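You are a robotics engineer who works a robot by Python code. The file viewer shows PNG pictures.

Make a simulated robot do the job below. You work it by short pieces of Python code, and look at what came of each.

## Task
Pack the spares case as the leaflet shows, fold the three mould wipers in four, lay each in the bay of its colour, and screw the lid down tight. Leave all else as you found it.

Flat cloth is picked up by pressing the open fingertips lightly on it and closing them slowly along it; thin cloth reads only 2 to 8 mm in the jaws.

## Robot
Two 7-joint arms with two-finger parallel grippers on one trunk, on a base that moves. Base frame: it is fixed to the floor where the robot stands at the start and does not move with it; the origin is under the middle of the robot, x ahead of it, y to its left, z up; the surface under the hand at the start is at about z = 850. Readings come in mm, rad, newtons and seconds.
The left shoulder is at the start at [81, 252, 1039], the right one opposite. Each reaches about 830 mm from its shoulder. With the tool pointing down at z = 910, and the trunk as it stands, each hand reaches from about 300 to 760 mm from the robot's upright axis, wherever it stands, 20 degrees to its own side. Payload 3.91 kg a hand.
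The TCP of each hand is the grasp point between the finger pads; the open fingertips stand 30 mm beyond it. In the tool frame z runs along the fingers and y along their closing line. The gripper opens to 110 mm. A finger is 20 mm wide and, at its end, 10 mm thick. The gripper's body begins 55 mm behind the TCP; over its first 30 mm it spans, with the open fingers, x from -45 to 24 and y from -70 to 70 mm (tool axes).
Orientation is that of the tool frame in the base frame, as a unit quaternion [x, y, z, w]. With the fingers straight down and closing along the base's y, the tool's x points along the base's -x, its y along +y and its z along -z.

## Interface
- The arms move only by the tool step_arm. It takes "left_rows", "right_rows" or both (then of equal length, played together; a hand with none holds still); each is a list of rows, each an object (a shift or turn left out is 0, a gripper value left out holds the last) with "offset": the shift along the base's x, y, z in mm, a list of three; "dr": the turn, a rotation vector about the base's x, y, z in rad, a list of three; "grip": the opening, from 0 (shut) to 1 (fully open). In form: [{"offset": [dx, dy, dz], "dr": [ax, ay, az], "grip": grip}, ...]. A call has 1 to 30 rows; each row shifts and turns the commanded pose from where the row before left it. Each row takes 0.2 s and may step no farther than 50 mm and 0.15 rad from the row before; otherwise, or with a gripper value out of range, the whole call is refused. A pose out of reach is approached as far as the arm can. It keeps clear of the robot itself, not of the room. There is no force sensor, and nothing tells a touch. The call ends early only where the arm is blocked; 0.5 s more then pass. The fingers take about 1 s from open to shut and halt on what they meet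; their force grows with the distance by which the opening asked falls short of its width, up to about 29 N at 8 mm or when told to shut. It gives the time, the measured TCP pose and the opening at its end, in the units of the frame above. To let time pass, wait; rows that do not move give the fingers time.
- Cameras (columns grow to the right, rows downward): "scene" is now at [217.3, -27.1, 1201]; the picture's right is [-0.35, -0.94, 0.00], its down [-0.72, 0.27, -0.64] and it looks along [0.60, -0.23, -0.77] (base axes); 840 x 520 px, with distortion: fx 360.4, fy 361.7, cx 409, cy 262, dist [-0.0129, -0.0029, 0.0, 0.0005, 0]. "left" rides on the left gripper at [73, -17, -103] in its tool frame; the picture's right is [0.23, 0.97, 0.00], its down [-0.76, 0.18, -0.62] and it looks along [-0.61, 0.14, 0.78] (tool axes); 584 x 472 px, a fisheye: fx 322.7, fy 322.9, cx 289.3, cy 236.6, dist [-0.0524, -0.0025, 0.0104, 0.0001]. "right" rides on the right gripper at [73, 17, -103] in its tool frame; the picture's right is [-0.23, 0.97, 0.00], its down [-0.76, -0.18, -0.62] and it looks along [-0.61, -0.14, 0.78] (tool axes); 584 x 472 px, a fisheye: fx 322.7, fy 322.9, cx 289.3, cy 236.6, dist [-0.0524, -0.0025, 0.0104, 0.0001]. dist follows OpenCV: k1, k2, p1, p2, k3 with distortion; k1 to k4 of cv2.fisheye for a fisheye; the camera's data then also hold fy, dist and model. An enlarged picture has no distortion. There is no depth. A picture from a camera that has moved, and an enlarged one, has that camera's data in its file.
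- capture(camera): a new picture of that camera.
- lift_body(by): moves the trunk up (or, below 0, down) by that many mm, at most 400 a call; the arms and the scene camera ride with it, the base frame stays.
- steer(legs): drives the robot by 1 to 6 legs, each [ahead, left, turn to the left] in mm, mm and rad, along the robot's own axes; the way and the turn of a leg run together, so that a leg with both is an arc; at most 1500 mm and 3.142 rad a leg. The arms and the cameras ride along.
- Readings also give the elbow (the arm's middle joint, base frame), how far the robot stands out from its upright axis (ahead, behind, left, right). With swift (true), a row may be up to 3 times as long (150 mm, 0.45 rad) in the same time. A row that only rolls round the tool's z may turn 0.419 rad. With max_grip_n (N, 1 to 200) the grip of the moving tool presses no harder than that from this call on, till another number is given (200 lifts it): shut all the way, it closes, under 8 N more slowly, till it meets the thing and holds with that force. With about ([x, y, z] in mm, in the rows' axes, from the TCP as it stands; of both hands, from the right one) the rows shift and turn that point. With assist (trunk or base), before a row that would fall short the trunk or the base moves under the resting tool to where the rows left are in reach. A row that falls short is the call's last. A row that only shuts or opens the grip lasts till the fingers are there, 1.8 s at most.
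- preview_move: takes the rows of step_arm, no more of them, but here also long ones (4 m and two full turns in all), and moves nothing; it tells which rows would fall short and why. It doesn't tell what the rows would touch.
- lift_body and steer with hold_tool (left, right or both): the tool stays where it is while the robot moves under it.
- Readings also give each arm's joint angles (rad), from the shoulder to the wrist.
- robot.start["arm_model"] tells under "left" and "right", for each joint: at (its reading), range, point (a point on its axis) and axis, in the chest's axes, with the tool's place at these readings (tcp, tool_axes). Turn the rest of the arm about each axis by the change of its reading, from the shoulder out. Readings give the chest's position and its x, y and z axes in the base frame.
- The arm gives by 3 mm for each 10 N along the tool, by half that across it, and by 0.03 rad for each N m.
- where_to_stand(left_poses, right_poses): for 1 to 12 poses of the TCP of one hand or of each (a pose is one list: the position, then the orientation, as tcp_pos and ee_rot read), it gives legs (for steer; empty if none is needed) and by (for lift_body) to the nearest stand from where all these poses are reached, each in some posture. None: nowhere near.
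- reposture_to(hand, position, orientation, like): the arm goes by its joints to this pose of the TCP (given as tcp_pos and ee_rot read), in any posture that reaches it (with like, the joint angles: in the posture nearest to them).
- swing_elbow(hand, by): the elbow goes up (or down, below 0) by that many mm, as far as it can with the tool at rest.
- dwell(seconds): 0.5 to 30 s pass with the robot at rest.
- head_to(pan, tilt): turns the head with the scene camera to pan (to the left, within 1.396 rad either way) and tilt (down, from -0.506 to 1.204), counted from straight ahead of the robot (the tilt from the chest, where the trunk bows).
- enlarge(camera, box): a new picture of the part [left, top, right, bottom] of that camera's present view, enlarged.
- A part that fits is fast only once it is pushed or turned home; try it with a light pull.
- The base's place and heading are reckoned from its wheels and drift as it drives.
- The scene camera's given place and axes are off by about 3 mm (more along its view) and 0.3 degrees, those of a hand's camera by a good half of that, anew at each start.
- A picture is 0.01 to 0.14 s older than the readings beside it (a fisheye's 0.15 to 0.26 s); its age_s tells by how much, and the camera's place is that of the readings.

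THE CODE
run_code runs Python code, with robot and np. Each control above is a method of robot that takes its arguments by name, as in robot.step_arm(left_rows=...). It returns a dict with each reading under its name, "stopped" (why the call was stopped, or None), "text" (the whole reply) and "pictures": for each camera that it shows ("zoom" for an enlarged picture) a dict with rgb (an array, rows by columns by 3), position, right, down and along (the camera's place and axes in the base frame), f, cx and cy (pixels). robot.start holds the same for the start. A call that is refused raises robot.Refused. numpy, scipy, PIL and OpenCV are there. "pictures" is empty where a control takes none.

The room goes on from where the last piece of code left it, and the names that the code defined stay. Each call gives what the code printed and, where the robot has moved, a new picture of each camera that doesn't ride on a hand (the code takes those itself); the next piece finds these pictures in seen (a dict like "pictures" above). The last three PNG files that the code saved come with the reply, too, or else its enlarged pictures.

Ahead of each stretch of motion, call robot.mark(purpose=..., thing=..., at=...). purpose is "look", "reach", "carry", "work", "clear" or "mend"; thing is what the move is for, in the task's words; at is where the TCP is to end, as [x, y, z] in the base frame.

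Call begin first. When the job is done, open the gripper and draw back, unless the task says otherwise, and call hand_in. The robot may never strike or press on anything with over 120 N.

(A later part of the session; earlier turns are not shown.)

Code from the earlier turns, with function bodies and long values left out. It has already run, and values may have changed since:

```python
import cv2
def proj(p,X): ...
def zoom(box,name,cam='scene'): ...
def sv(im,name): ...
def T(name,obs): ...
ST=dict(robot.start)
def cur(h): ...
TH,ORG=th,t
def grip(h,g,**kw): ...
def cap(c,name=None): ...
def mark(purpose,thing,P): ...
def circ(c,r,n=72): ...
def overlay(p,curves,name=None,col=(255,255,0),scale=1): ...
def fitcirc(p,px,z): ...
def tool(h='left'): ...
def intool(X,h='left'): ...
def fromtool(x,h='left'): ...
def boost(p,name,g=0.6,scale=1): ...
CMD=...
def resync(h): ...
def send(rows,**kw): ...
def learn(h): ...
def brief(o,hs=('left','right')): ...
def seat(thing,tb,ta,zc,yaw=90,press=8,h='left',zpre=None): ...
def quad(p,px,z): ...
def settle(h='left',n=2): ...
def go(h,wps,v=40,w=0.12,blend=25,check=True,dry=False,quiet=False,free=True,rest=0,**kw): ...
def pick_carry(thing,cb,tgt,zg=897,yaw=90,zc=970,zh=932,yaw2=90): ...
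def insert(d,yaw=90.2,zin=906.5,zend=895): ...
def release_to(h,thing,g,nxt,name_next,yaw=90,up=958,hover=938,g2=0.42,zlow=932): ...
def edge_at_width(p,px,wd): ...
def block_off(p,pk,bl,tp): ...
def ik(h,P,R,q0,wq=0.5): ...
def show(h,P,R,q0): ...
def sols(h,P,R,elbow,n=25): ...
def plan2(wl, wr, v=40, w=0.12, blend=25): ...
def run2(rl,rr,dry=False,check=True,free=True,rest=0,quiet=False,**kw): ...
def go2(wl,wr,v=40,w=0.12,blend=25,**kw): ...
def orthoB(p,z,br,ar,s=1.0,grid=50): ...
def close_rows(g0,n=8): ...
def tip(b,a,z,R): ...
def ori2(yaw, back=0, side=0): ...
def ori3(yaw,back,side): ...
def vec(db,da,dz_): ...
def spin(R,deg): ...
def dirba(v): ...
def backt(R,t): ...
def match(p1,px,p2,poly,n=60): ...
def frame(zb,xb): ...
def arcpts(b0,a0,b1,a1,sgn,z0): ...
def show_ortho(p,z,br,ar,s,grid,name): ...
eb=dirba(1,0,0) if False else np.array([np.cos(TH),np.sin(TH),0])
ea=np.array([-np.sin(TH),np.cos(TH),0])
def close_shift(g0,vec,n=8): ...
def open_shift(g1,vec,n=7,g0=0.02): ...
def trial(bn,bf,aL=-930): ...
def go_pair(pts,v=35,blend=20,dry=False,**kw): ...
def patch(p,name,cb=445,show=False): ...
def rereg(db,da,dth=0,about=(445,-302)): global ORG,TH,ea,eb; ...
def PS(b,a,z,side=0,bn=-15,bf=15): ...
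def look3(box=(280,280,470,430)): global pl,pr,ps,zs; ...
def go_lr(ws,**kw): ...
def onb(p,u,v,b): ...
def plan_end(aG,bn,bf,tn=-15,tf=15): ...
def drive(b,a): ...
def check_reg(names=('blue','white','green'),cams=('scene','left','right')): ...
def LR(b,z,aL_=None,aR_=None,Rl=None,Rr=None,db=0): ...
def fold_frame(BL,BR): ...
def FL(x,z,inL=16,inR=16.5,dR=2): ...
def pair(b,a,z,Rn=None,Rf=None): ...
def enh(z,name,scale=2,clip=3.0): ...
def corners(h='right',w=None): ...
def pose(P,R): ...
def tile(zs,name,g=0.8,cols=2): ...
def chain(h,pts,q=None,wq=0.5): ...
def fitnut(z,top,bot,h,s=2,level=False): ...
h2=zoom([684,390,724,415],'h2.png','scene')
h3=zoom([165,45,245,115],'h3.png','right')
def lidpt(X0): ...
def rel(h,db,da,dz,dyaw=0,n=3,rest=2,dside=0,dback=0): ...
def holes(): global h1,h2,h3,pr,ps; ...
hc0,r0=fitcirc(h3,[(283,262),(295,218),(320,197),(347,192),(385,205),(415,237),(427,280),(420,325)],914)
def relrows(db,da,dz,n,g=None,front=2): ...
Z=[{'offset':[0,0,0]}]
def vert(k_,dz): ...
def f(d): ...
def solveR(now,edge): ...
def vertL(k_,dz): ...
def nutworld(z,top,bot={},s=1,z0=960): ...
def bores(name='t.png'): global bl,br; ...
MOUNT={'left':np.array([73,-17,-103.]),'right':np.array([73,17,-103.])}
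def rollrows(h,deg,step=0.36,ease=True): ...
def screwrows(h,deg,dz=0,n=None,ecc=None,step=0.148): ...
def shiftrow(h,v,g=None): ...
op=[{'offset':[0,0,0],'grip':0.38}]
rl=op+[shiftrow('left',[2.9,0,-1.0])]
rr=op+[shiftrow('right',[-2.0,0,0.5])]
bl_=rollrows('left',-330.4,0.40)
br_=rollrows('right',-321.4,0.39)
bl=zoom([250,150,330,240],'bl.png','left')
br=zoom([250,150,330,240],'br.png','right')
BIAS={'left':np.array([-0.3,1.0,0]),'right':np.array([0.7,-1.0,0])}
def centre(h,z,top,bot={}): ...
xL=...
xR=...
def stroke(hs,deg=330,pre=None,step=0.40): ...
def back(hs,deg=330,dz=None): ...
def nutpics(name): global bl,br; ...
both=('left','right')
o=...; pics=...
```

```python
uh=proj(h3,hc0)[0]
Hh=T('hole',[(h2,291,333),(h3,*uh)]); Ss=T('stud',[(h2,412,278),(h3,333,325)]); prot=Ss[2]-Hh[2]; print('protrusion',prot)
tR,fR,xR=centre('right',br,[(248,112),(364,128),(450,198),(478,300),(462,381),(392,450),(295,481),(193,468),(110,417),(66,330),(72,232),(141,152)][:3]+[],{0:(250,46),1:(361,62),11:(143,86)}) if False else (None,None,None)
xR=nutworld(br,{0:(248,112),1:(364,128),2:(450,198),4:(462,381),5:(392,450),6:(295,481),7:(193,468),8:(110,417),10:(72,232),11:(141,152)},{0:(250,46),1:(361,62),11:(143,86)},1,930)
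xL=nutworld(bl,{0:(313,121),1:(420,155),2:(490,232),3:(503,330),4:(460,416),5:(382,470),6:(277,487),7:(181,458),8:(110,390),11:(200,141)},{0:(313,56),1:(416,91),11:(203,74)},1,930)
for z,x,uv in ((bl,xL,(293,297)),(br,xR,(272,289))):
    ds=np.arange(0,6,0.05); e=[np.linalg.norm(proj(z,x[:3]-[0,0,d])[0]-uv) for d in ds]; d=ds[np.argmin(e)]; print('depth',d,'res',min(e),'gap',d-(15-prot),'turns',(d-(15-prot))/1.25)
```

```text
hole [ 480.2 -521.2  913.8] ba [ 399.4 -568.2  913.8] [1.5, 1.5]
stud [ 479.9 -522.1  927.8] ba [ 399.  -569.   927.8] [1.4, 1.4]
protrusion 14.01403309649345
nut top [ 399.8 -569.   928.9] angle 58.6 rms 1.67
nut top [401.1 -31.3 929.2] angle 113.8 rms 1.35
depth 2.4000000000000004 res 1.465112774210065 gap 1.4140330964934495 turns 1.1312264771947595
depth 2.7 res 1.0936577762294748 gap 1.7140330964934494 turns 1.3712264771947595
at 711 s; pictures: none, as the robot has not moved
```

```python
back(both)
o=stroke(both,330,{'left':shiftrow('left',[0,0,0],0.32),'right':shiftrow('right',[0,0,0],0.32)},step=0.36)
pics=pics[2:]+list(nutpics('c')); tile(pics,'t.png',0.6)
```

```text
left: ba=[399.3 -30.2 950.5] err=[-0.1  0.1  3.3] rot=[   0.1   -0.1 -104.2] w=39.8 q=[1.57, 0.86, -1.38, 2.42, -1.8, 1.69, 2.84] right: ba=[ 400.1 -568.6  949.6] err=[1.7 1.4 1.5] rot=[   0.2   -0.1 -144.2] w=39.9 q=[1.29, 1.46, -1.09, 2.38, 1.4, -1.51, -2.85] t=715.1
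left: ba=[400.7 -31.4 947.2] err=[ 1.4 -1.  -0. ] rot=[ -0.1  -0.  -74.4] w=28.6 q=[1.85, 0.87, -1.69, 2.42, -1.74, 1.49, -2.89] right: ba=[ 399.5 -568.9  947. ] err=[ 1.1  1.1 -1.1] rot=[   0.1    0.1 -114.3] w=29.1 q=[1.33, 1.46, -1.14, 2.38, 1.4, -1.5, 2.91] t=720.3
at 720 s; pictures: scene, bl.png, br.png, t.png
```

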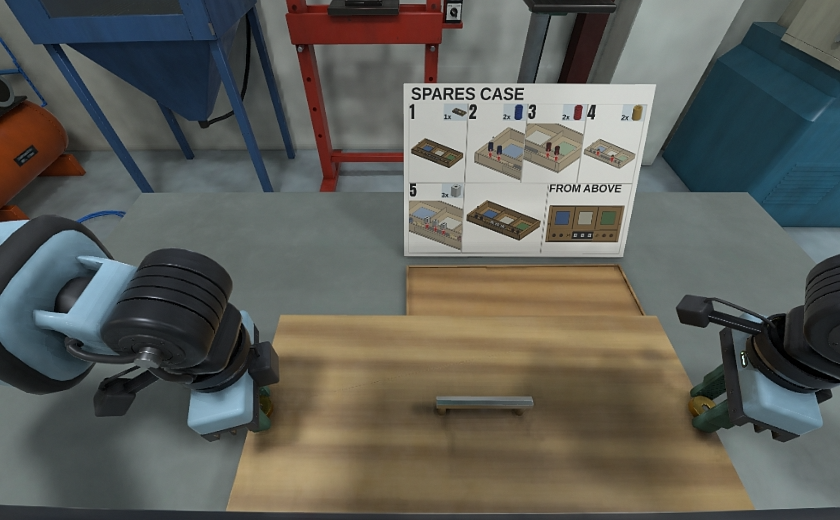

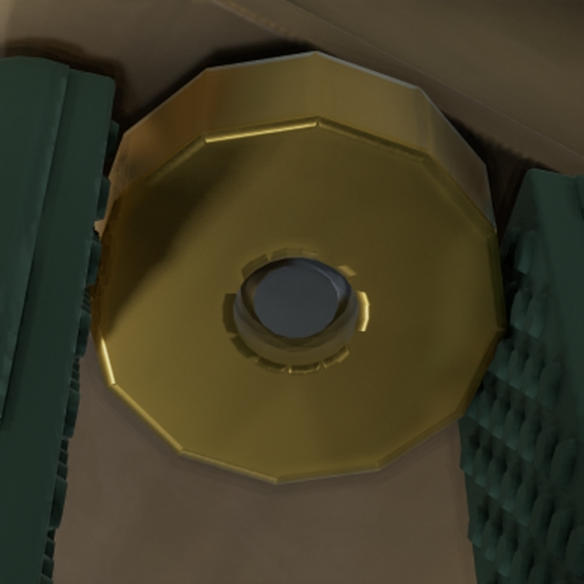

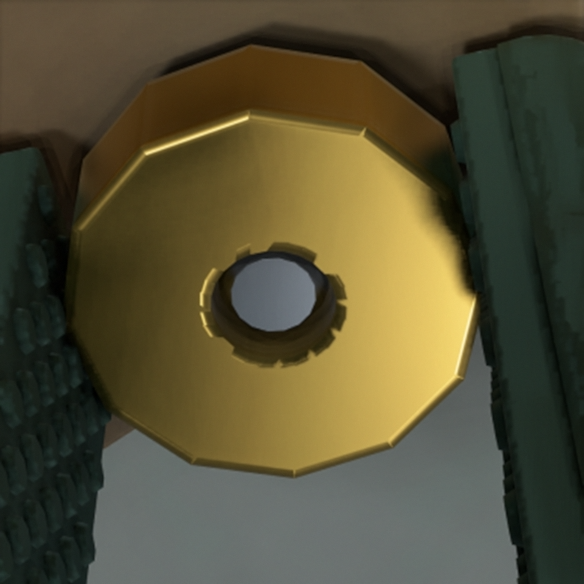

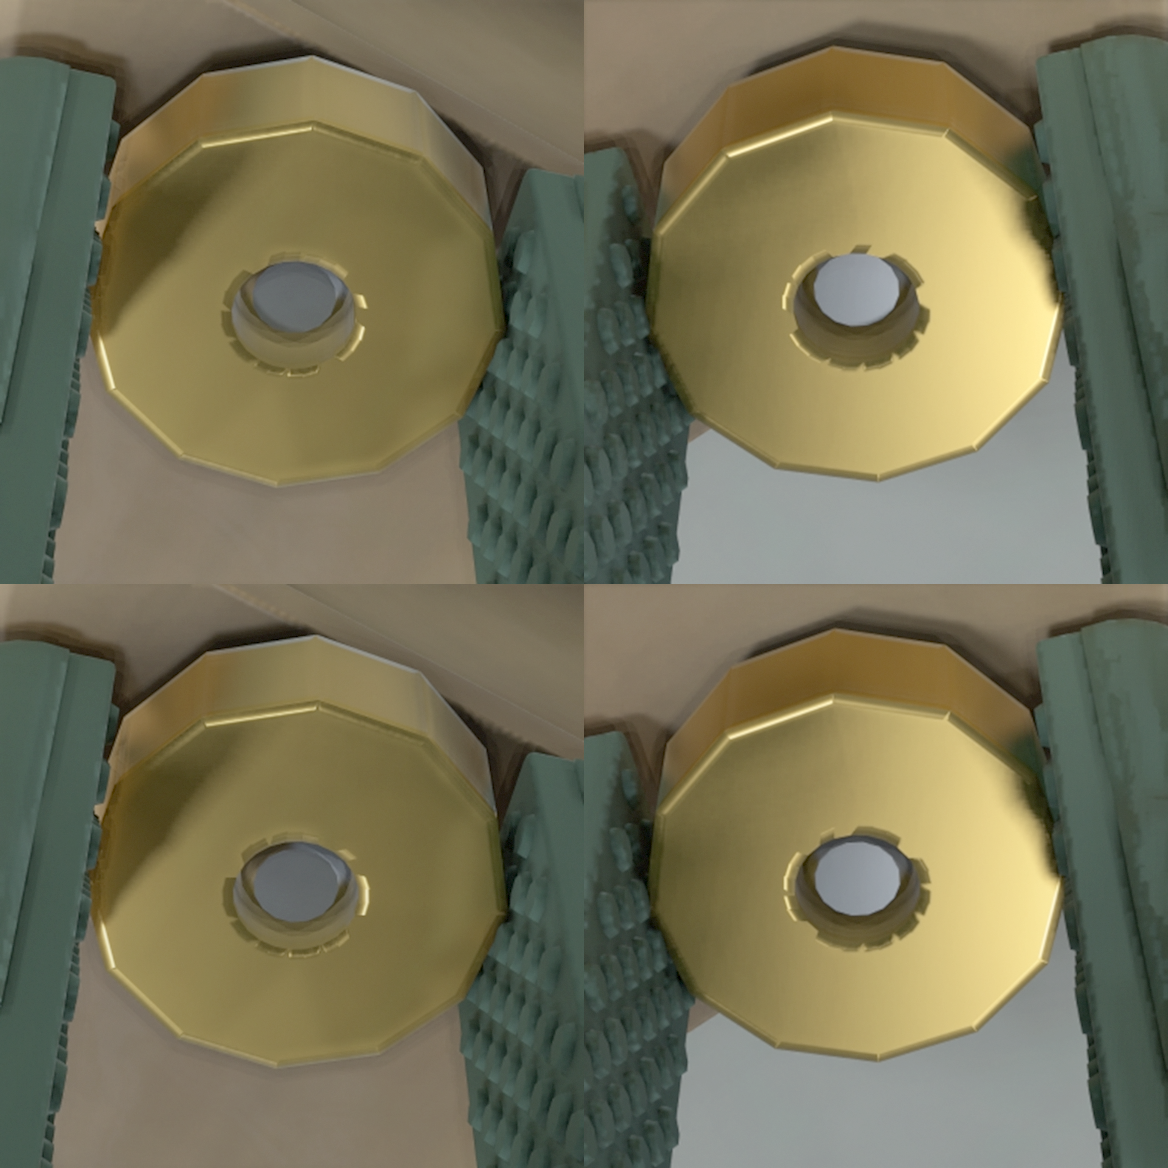

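```python
back(both)
o=stroke(both,150,{'left':shiftrow('left',[0,0,-0.8],0.32),'right':shiftrow('right',[0,0,-0.8],0.32)},step=0.22)
pics=pics[2:]+list(nutpics('c')); tile(pics,'t.png',0.6)
for h in both: print(h,'lag deg',np.degrees((cur(h)[1]*CMD[h][1].inv()).as_rotvec()))
```

```text
left: ba=[399.4 -31.3 949.1] err=[ 0.1 -0.9  1.9] rot=[  -0.1   -0.1 -104.3] w=39.8 q=[1.57, 0.87, -1.38, 2.42, -1.79, 1.68, 2.84] right: ba=[ 400.  -569.7  948.5] err=[1.6 0.3 0.4] rot=[   0.2   -0.1 -144.4] w=39.6 q=[1.29, 1.46, -1.09, 2.39, 1.4, -1.5, -2.85] t=725.0
left: ba=[400.3 -30.4 948.3] err=[ 0.9 -0.   1.9] rot=[ -0.   -0.  106.4] w=27.0 q=[1.71, 0.88, -1.54, 2.42, -1.77, 1.58, 0.25] right: ba=[ 399.7 -567.8  947.4] err=[1.3 2.2 0.1] rot=[-0.1 -0.  66. ] w=27.3 q=[1.31, 1.46, -1.13, 2.38, 1.4, -1.5, -0.23] t=729.0
left lag deg [-0. -0.  1.]
right lag deg [-0.1  0.1  0.6]
at 729 s; pictures: scene, bl.png, br.png, t.png
```

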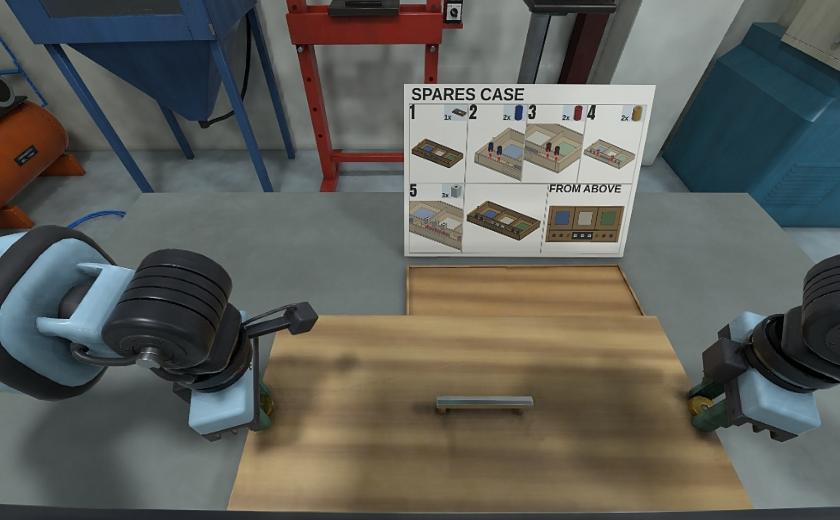

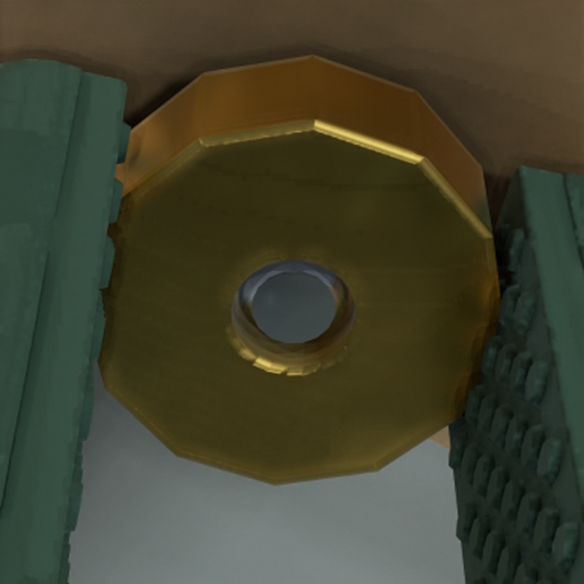

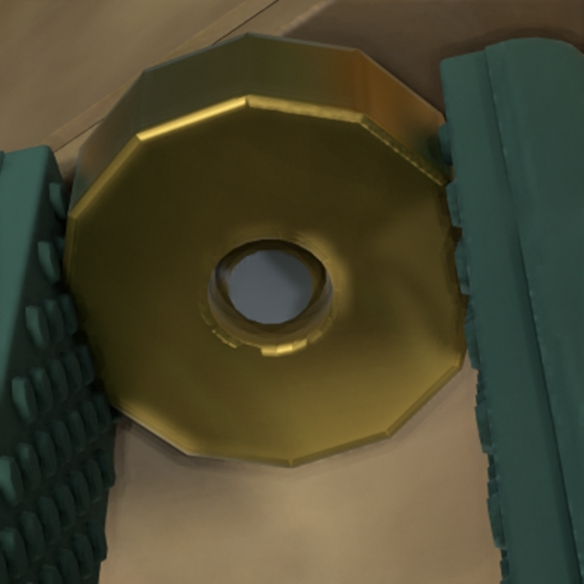

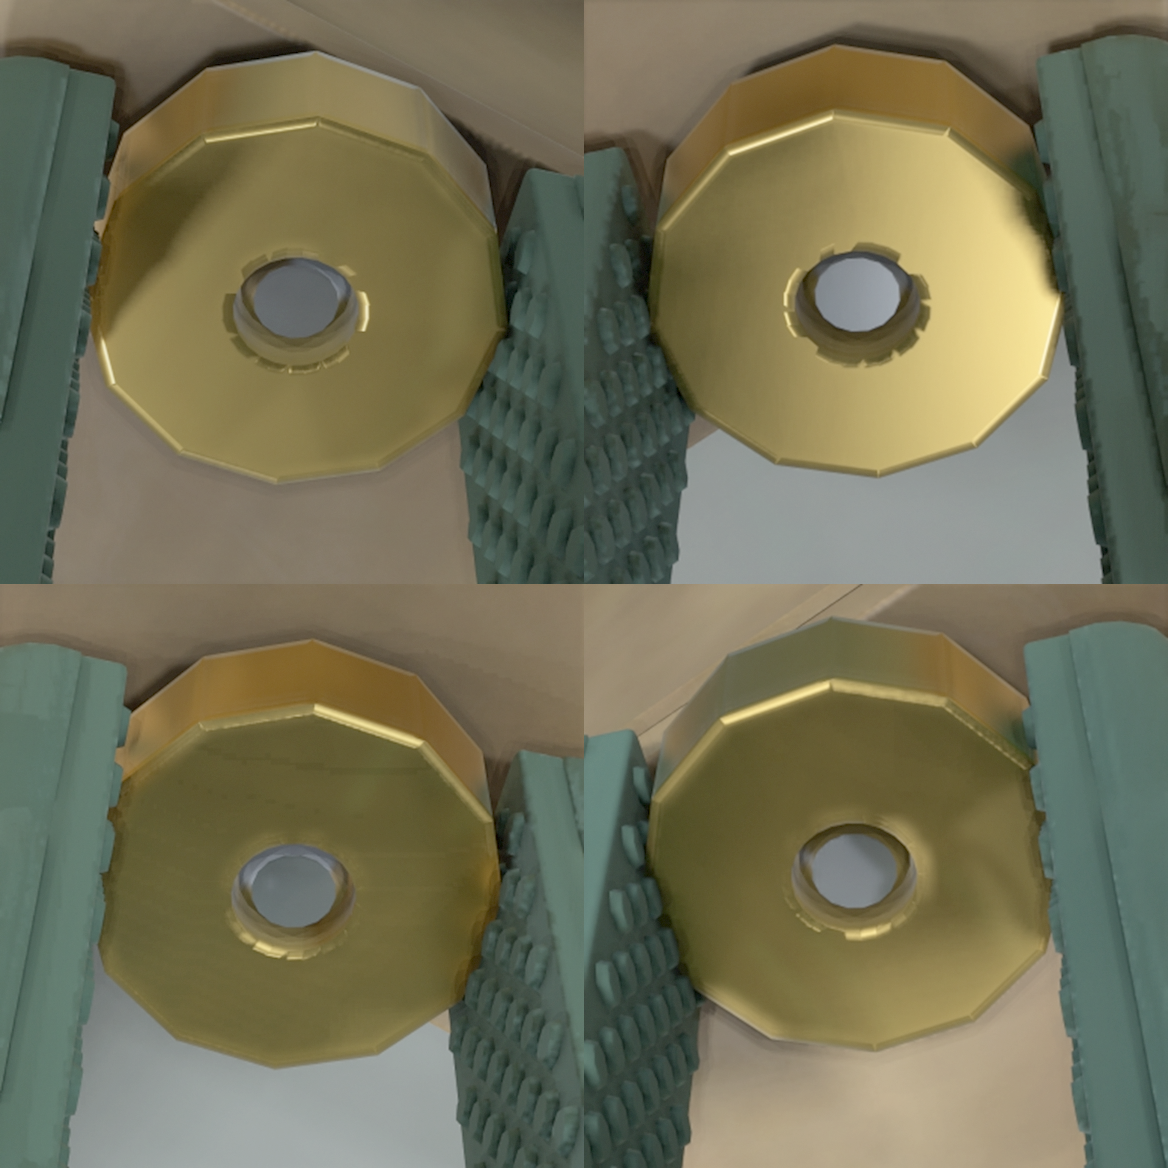

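```python
def lagnow():
    for h in both:
        p=cap(h); Rc=np.array([p['right'],p['down'],p['along']]).T
        print(h,'lag deg',np.round(np.degrees((cur(h)[1]*CMD[h][1].inv()).as_rotvec())[2],2),'w',ST[h+'_width'])
o=send({h:rollrows(h,40,0.16)+Z*2 for h in both}); brief(o); lagnow()
pics=pics[2:]+list(nutpics('c')); tile(pics,'t.png',0.6)
```

```text
left: ba=[400.2 -30.6 948.6] err=[ 0.8 -0.2  2.2] rot=[-0.3  0.1 65.2] w=28.1 q=[1.76, 0.88, -1.58, 2.42, -1.76, 1.56, -0.46] right: ba=[ 398.1 -568.6  946.4] err=[-0.3  1.4 -0.9] rot=[ 0.1  0.  25.3] w=29.2 q=[1.28, 1.46, -1.09, 2.39, 1.41, -1.5, 0.47] t=730.8
left lag deg -0.15 w 28.1
right lag deg -0.05 w 29.2
at 731 s; pictures: scene, bl.png, br.png, t.png
```

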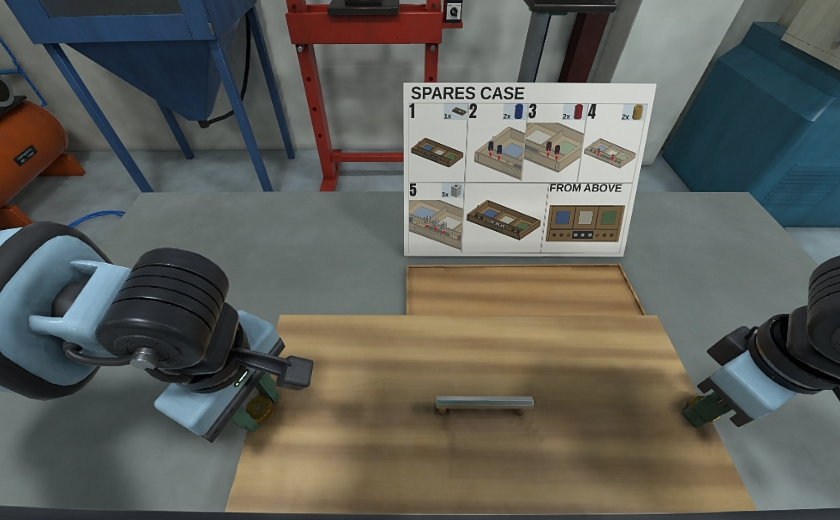

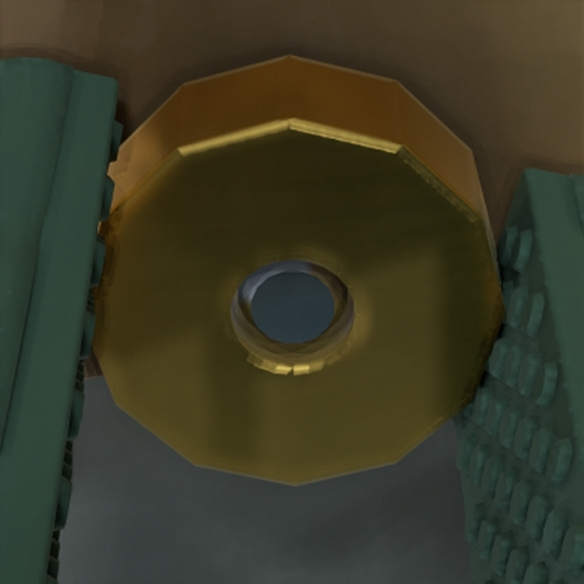

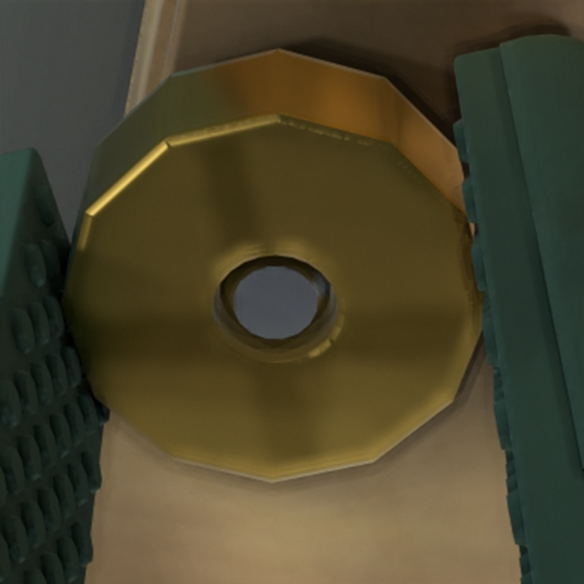

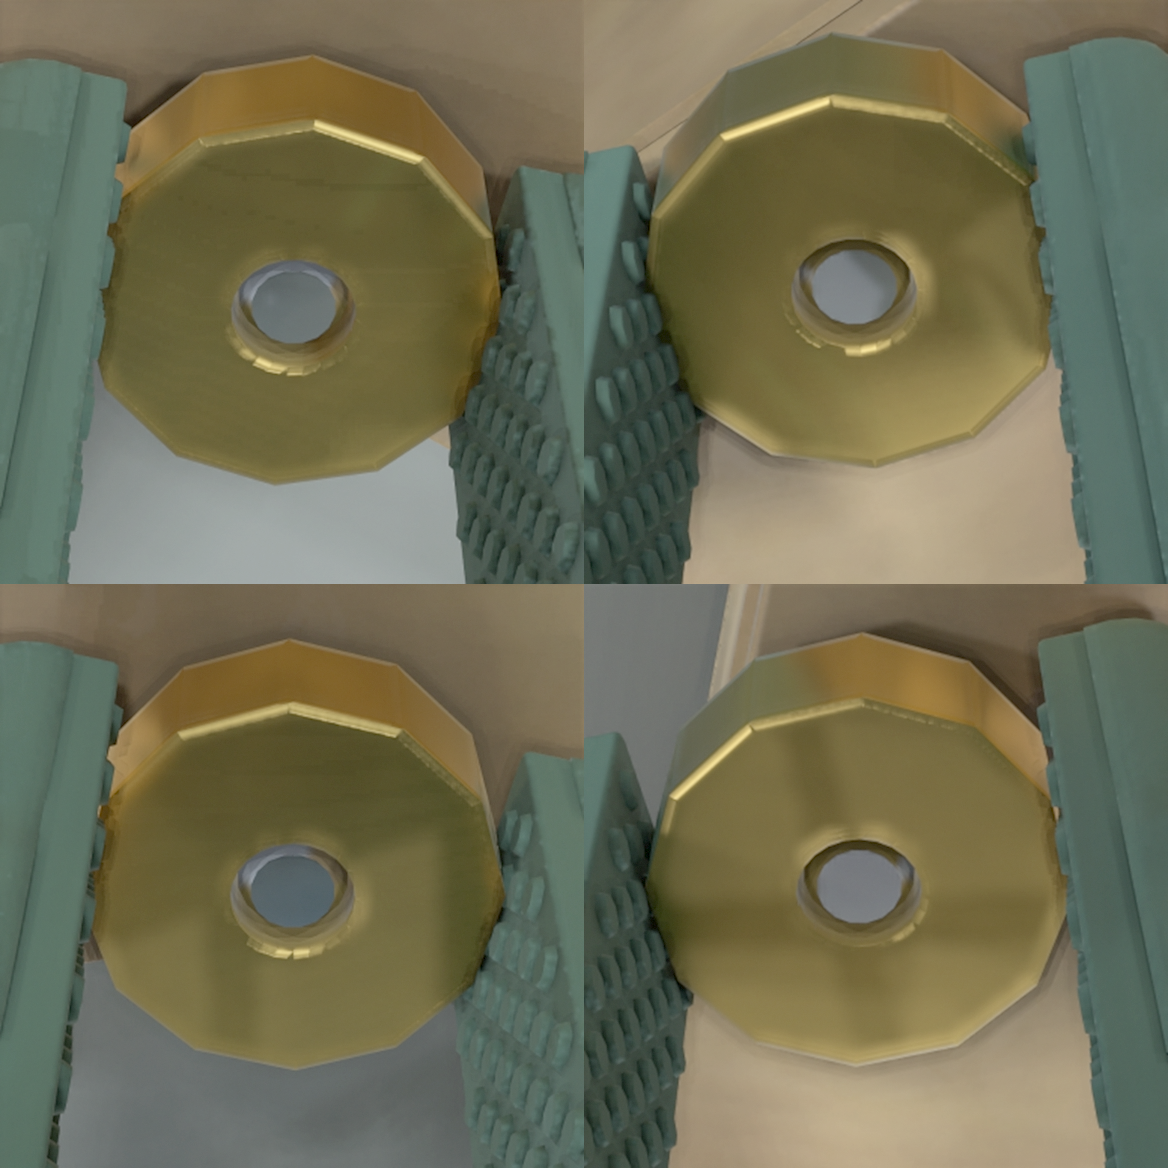

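```python
print('before'); 
nutworld(pics[0],{0:(315,120),1:(421,157),2:(491,236),4:(463,418),5:(379,470),6:(275,485),7:(178,456),8:(103,385),11:(200,139)},{0:(313,55),1:(414,91),11:(202,73)},1,930)
nutworld(pics[1],{0:(247,95),1:(362,113),2:(445,184),4:(461,366),5:(389,436),6:(292,466),7:(187,455),10:(69,217),11:(137,135)},{0:(247,33),1:(358,50),11:(144,71)},1,930)
print('now')
nutworld(bl,{0:(289,118),1:(401,145),2:(480,218),4:(474,400),5:(397,463),6:(296,486),7:(196,466),8:(118,406),11:(178,150)},{0:(290,55),1:(398,81),11:(184,84)},1,930)
nutworld(br,{0:(278,114),1:(389,142),2:(467,215),4:(453,402),5:(374,462),6:(273,482),7:(170,460),10:(86,213),11:(166,141)},{0:(278,48),1:(385,77),11:(173,74)},1,930)
def rimpics():
    return [zoom([277,184,305,212],'q.png','left'),zoom([275,184,303,212],'q.png','right')]
rim=rimpics()
def strong(z):
    im=np.asarray(z['rgb']).astype(np.float32).mean(2); im=cv2.GaussianBlur(im,(0,0),2); im=im/(cv2.GaussianBlur(im,(0,0),40)+5)
    return np.dstack([np.clip((im-0.6)/0.8,0,1)*255]*3).astype(np.uint8)
sv(np.hstack([strong(z) for z in rim]),'t.png')
```

```text
before
nut top [400.3 -30.  928.2] angle 294.3 rms 1.45
nut top [ 400.9 -570.   927.6] angle 238.7 rms 1.41
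now
nut top [399.5 -29.7 927.9] angle 259.3 rms 0.75
nut top [ 399.6 -570.3  928.1] angle 191.3 rms 1.07
at 731 s; pictures: q.png, t.png
```

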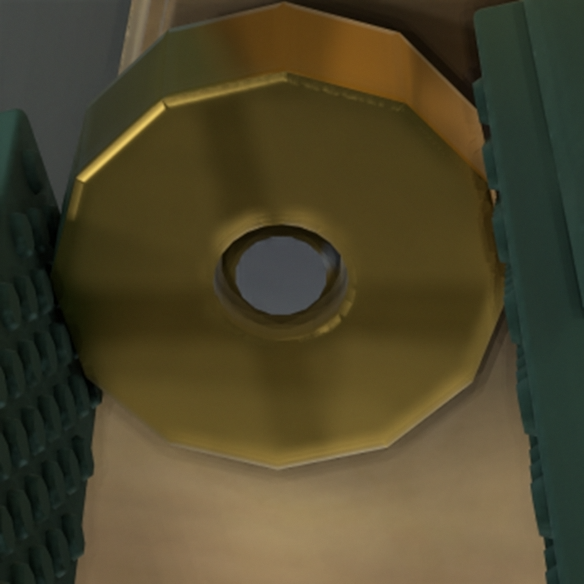

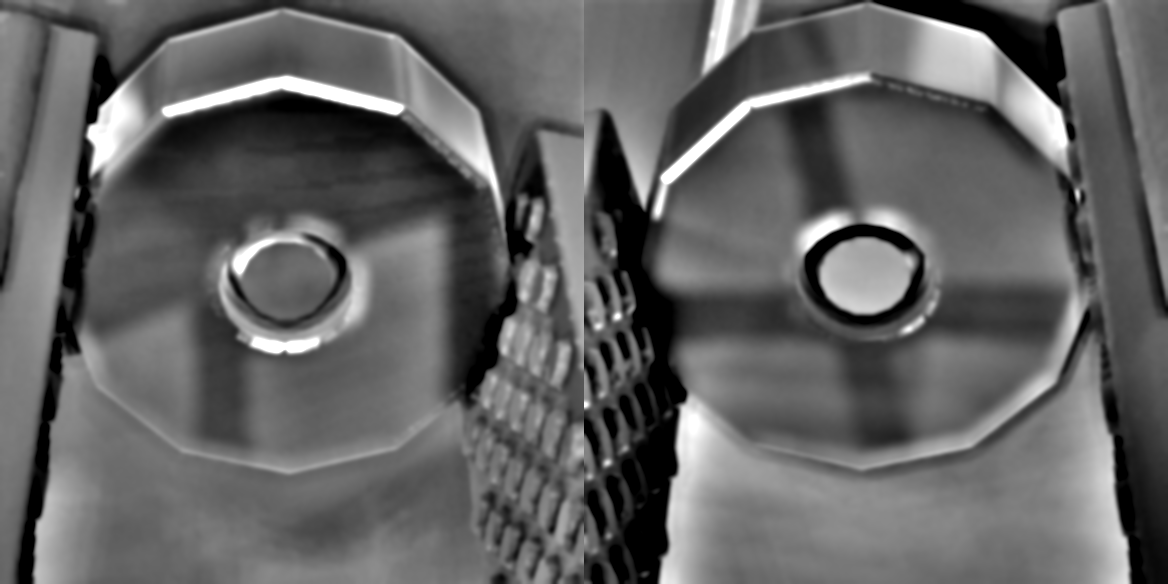

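```python
s3a=zoom([675,385,735,425],'q.png','scene'); s4a=zoom([235,385,295,425],'q.png','scene')
o=send({h:rollrows(h,45,0.14)+Z*2 for h in both}); brief(o); lagnow()
pics=pics[2:]+list(nutpics('c')); tile(pics,'t.png',0.6)
```

```text
left: ba=[400.4 -30.4 948.6] err=[ 1.  -0.   2.2] rot=[-0.4  0.1 20.3] w=28.2 q=[1.78, 0.88, -1.61, 2.42, -1.75, 1.53, -1.25] right: ba=[ 400.2 -569.1  947.6] err=[1.8 0.9 0.3] rot=[  0.3  -0.3 -19.2] w=29.2 q=[1.25, 1.46, -1.06, 2.39, 1.4, -1.5, 1.25] t=732.6
left lag deg -0.07 w 28.2
right lag deg 0.46 w 29.2
at 733 s; pictures: scene, bl.png, br.png, t.png
```

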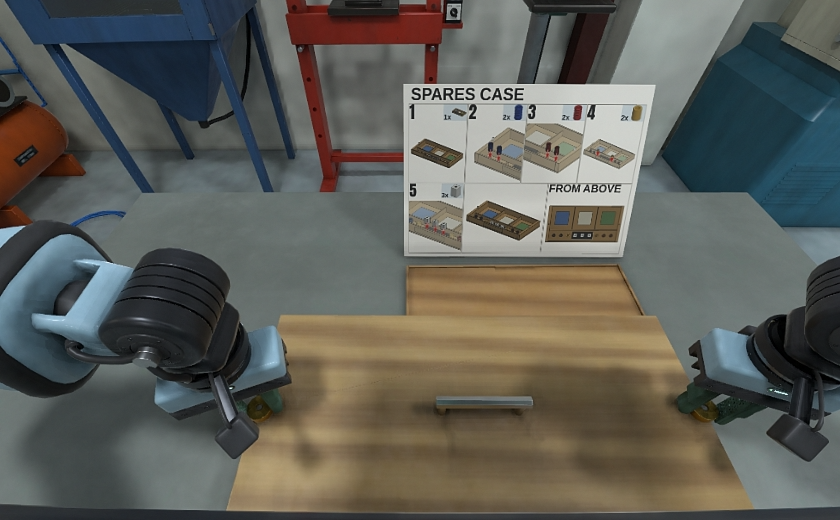

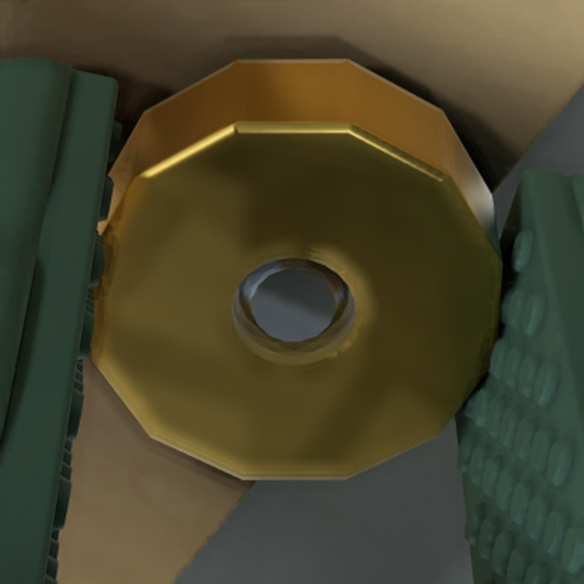

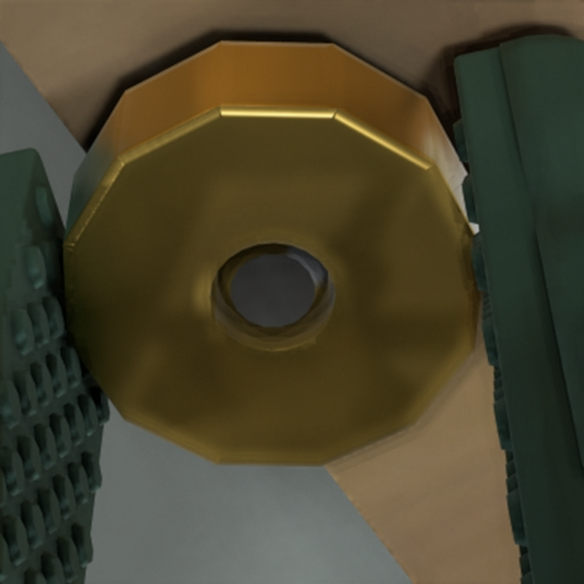

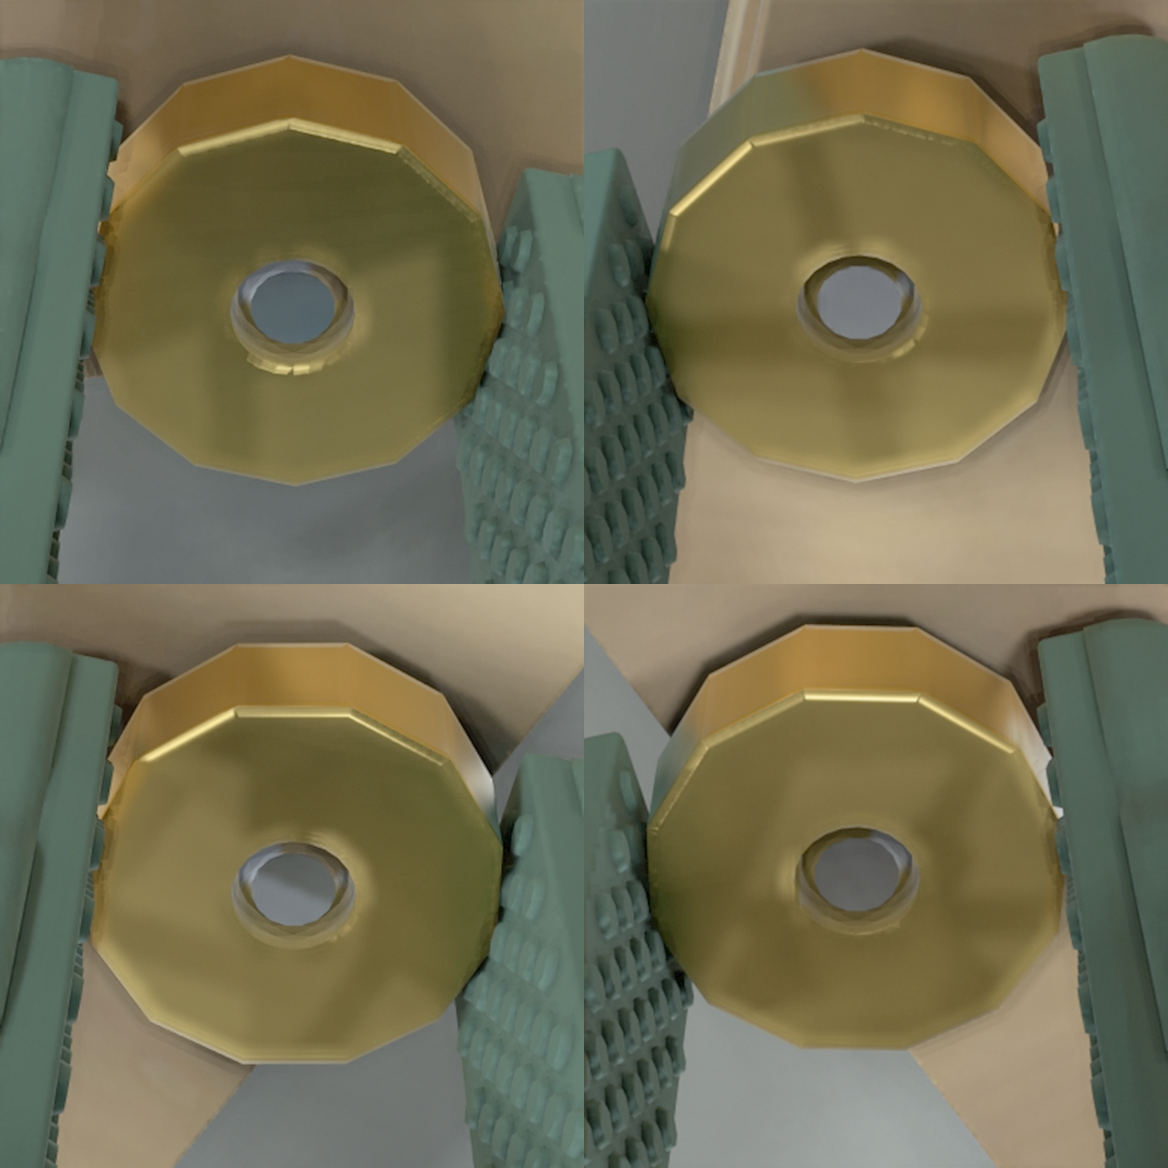

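```python
xl=nutworld(bl,{0:(235,122),1:(352,123),2:(446,175),5:(440,433),6:(348,478),7:(243,480),8:(151,437),9:(91,355),11:(141,175)},{0:(237,60),1:(349,60),2:(442,110),11:(145,110)},1,930)
xr_=nutworld(br,{0:(220,105),1:(337,108),2:(431,163),5:(415,425),6:(323,465),7:(217,463),8:(127,420),10:(66,245),11:(120,157)},{0:(221,41),1:(334,44),2:(427,96),11:(127,91)},1,930)
print((np.degrees(xl[3]-TH))%30,259.3%30,(np.degrees(xr_[3]-TH))%30,191.3%30)
for z,x,uv in ((bl,xl,(293,305)),(br,xr_,(273,289))):
    ds=np.arange(-1,6,0.05); e=[np.linalg.norm(proj(z,x[:3]-[0,0,d])[0]-uv) for d in ds]; d=ds[np.argmin(e)]; print('depth',d,'res',min(e),'gap',d-(15-prot))
```

```text
nut top [399.5 -29.3 928.1] angle 228.8 rms 1.85
nut top [ 399.4 -570.9  928.6] angle 161.2 rms 1.12
18.762851117026656 19.30000000000001 11.237469391064195 11.300000000000011
depth 0.8500000000000016 res 1.0976519998236896 gap -0.13596690350654916
depth 1.0500000000000016 res 0.8923238878803468 gap 0.06403309649345079
at 733 s; pictures: none, as the robot has not moved
```

```python
PL,RL_=CMD['left']; PR,RR_=CMD['right']
mark('clear','thumb nuts of the lid',PR+[0,0,110]-ea*50)
send({h:[{'offset':[0,0,0],'grip':0.45}] for h in both})
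rl,rr=plan2([(PL+[0,0,45],RL_,None),(PL+[0,0,100]+ea*70+eb*10,RL_,0.7)],[(PR+[0,0,45],RR_,None),(PR+[0,0,100]-ea*60+eb*10,RR_,0.7)],v=25,blend=20)
run2(rl,rr,rest=1)
s3=zoom([675,390,735,430],'q.png','scene'); s4=zoom([232,390,292,430],'q.png','scene'); tile([s4,s3],'t.png',0.75)
pl=cap('left'); pr=cap('right'); tile([pl,pr],'h.png',0.75)
zs=zoom([200,230,780,520],'zs.png','scene'); boost(zs,'zs.png',0.85,1.5)
```

```text
left: ba=[ 409.7   40.2 1047.2] err=[0.3 0.6 0.8] rot=[-0.3 -0.  20.8] w=77.1 q=[1.96, 1.13, -1.41, 2.42, -1.43, 1.68, -1.48] t=735.1
right: ba=[ 411.3 -627.7 1047.3] err=[ 2.9  2.3 -0. ] rot=[  0.1   0.1 -19.3] w=76.9 q=[1.4, 1.58, -0.87, 2.26, 1.68, -1.69, 1.02] t=735.1
at 735 s; pictures: scene, t.png, h.png, zs.png
```

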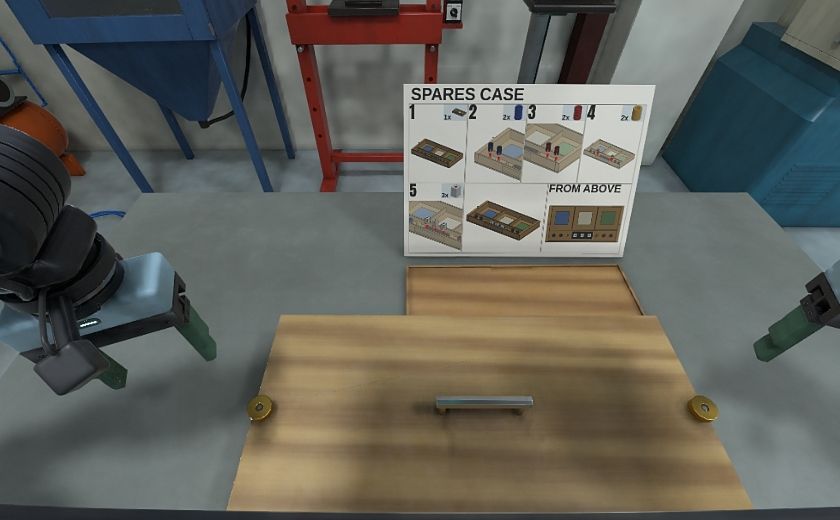

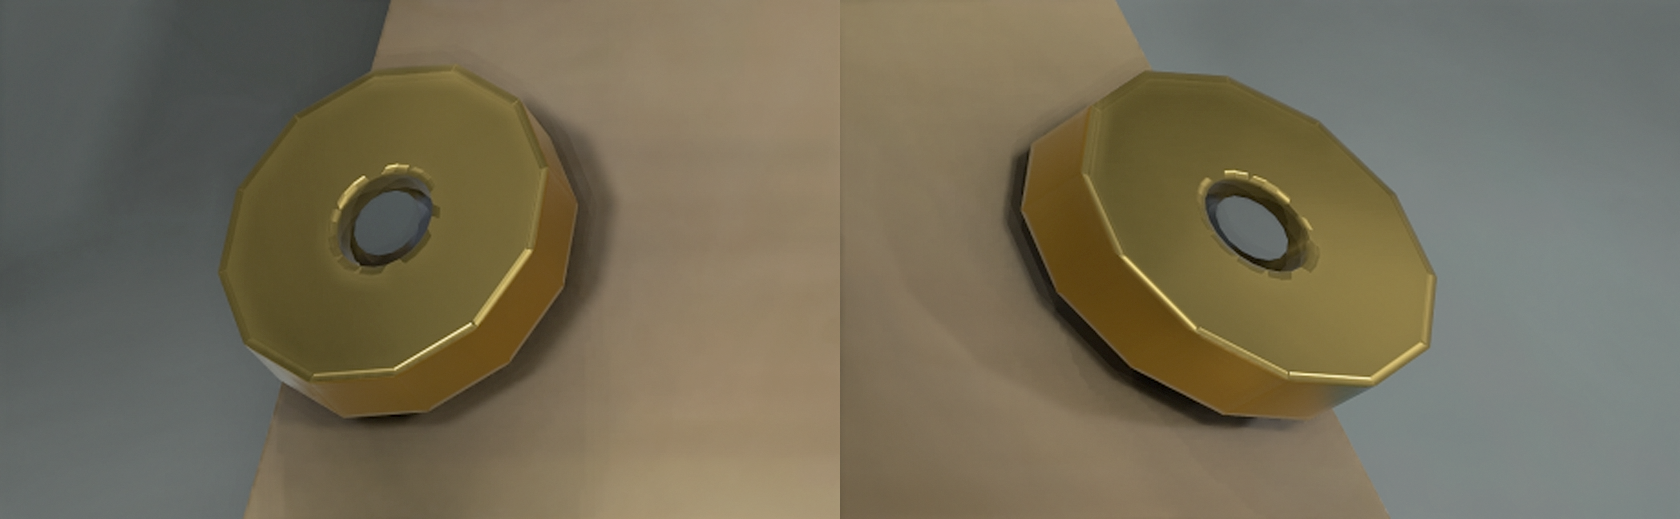

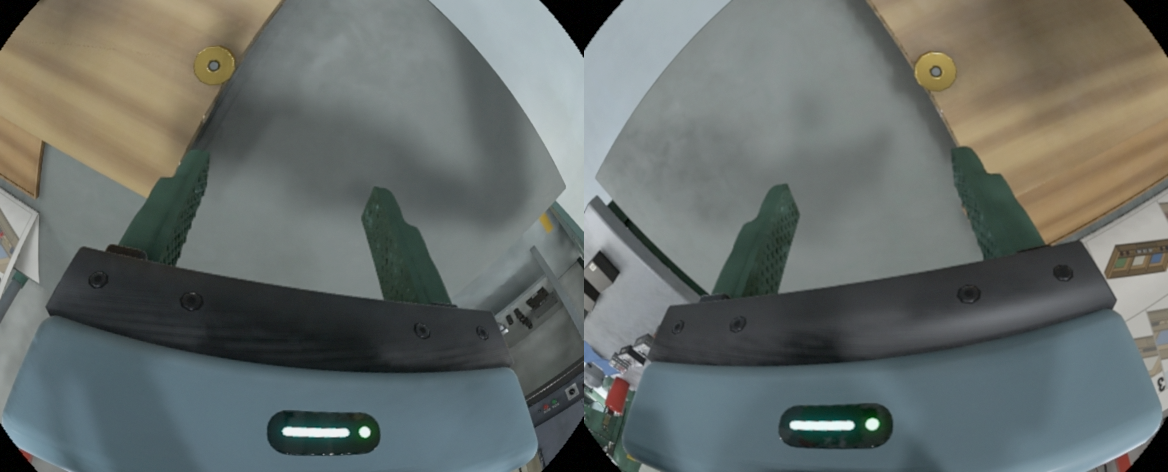

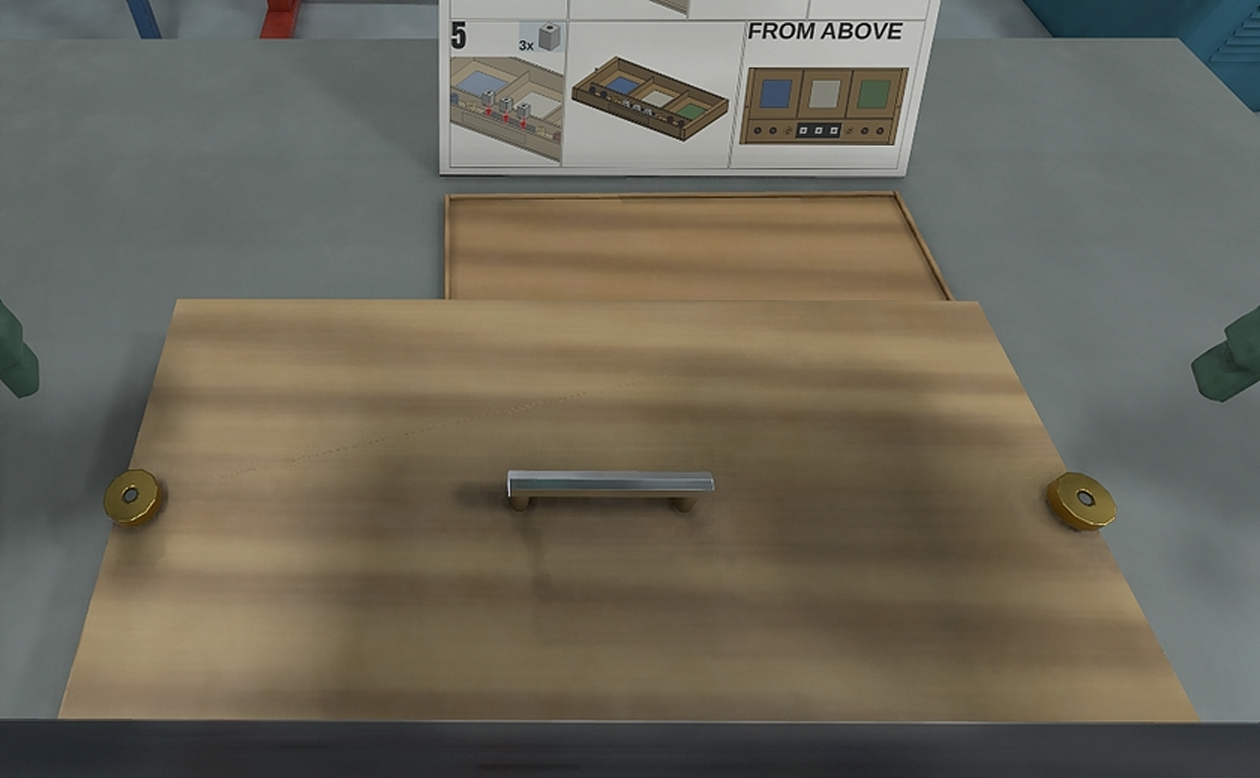

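```python
x1=nutworld(s4,{0:(372,68),1:(456,66),2:(518,99),3:(546,167),4:(531,249),5:(474,323),6:(394,372),7:(312,379),8:(246,343),9:(220,273),10:(239,189),11:(297,116)},{3:(578,205),4:(566,286),5:(511,361),6:(428,410),7:(345,417)},1,928)
x2=nutworld(s3,{0:(307,71),1:(388,77),2:(478,122),3:(553,194),4:(596,276),5:(588,347),6:(534,385),7:(449,375),8:(357,330),9:(282,254),10:(245,173),11:(252,103)},{7:(385,414),8:(293,368),9:(217,292),10:(182,210)},1,928)
print(np.degrees(x1[3]-TH)%30,np.degrees(x2[3]-TH)%30)
e1=zoom([150,0,310,160],'q.png','left'); e2=zoom([260,0,420,160],'q.png','right'); tile([e1,e2],'t.png',0.7)
```

```text
nut top [401.1 -30.5 921.2] angle 19.3 rms 1.48
nut top [ 399.3 -573.8  924. ] angle 11.3 rms 1.3
19.291012514752847 11.25359046435436
at 735 s; pictures: q.png, t.png
```

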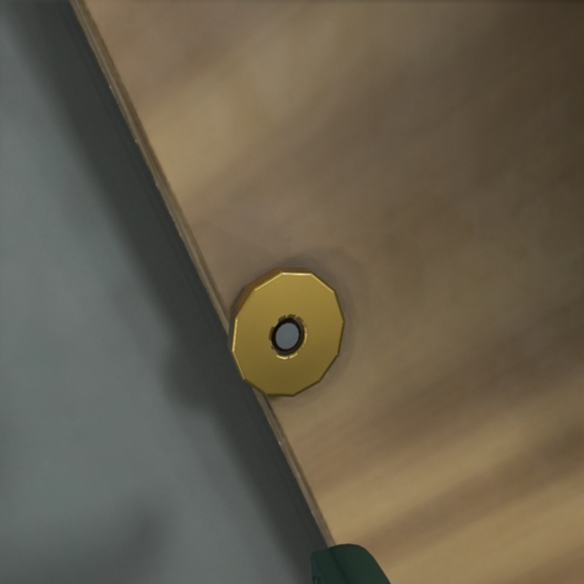

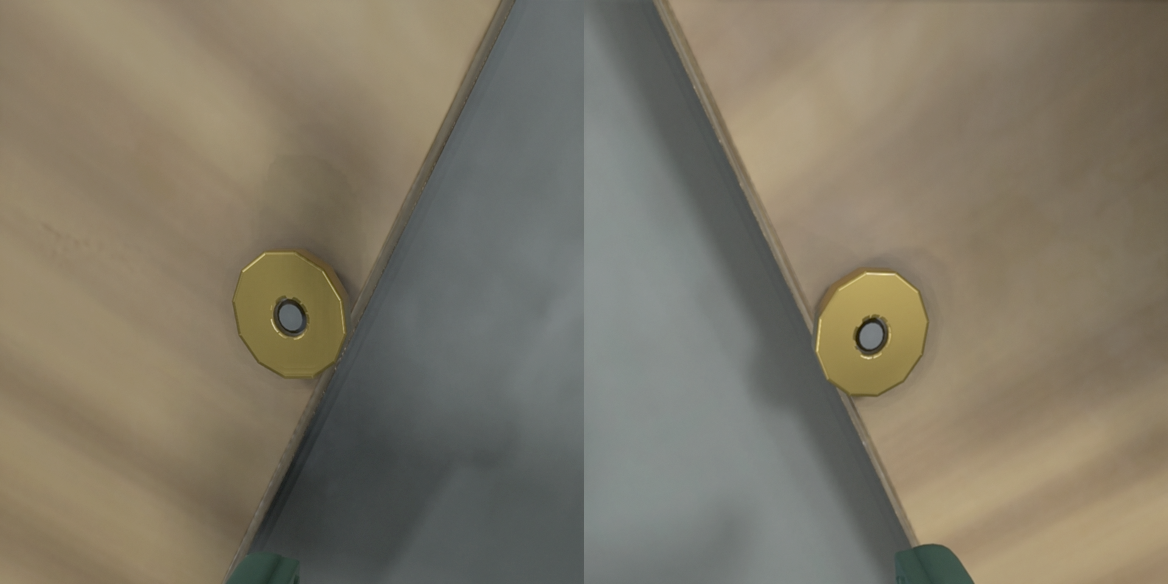

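Request:
hand_in()

```text
Handed in.
```

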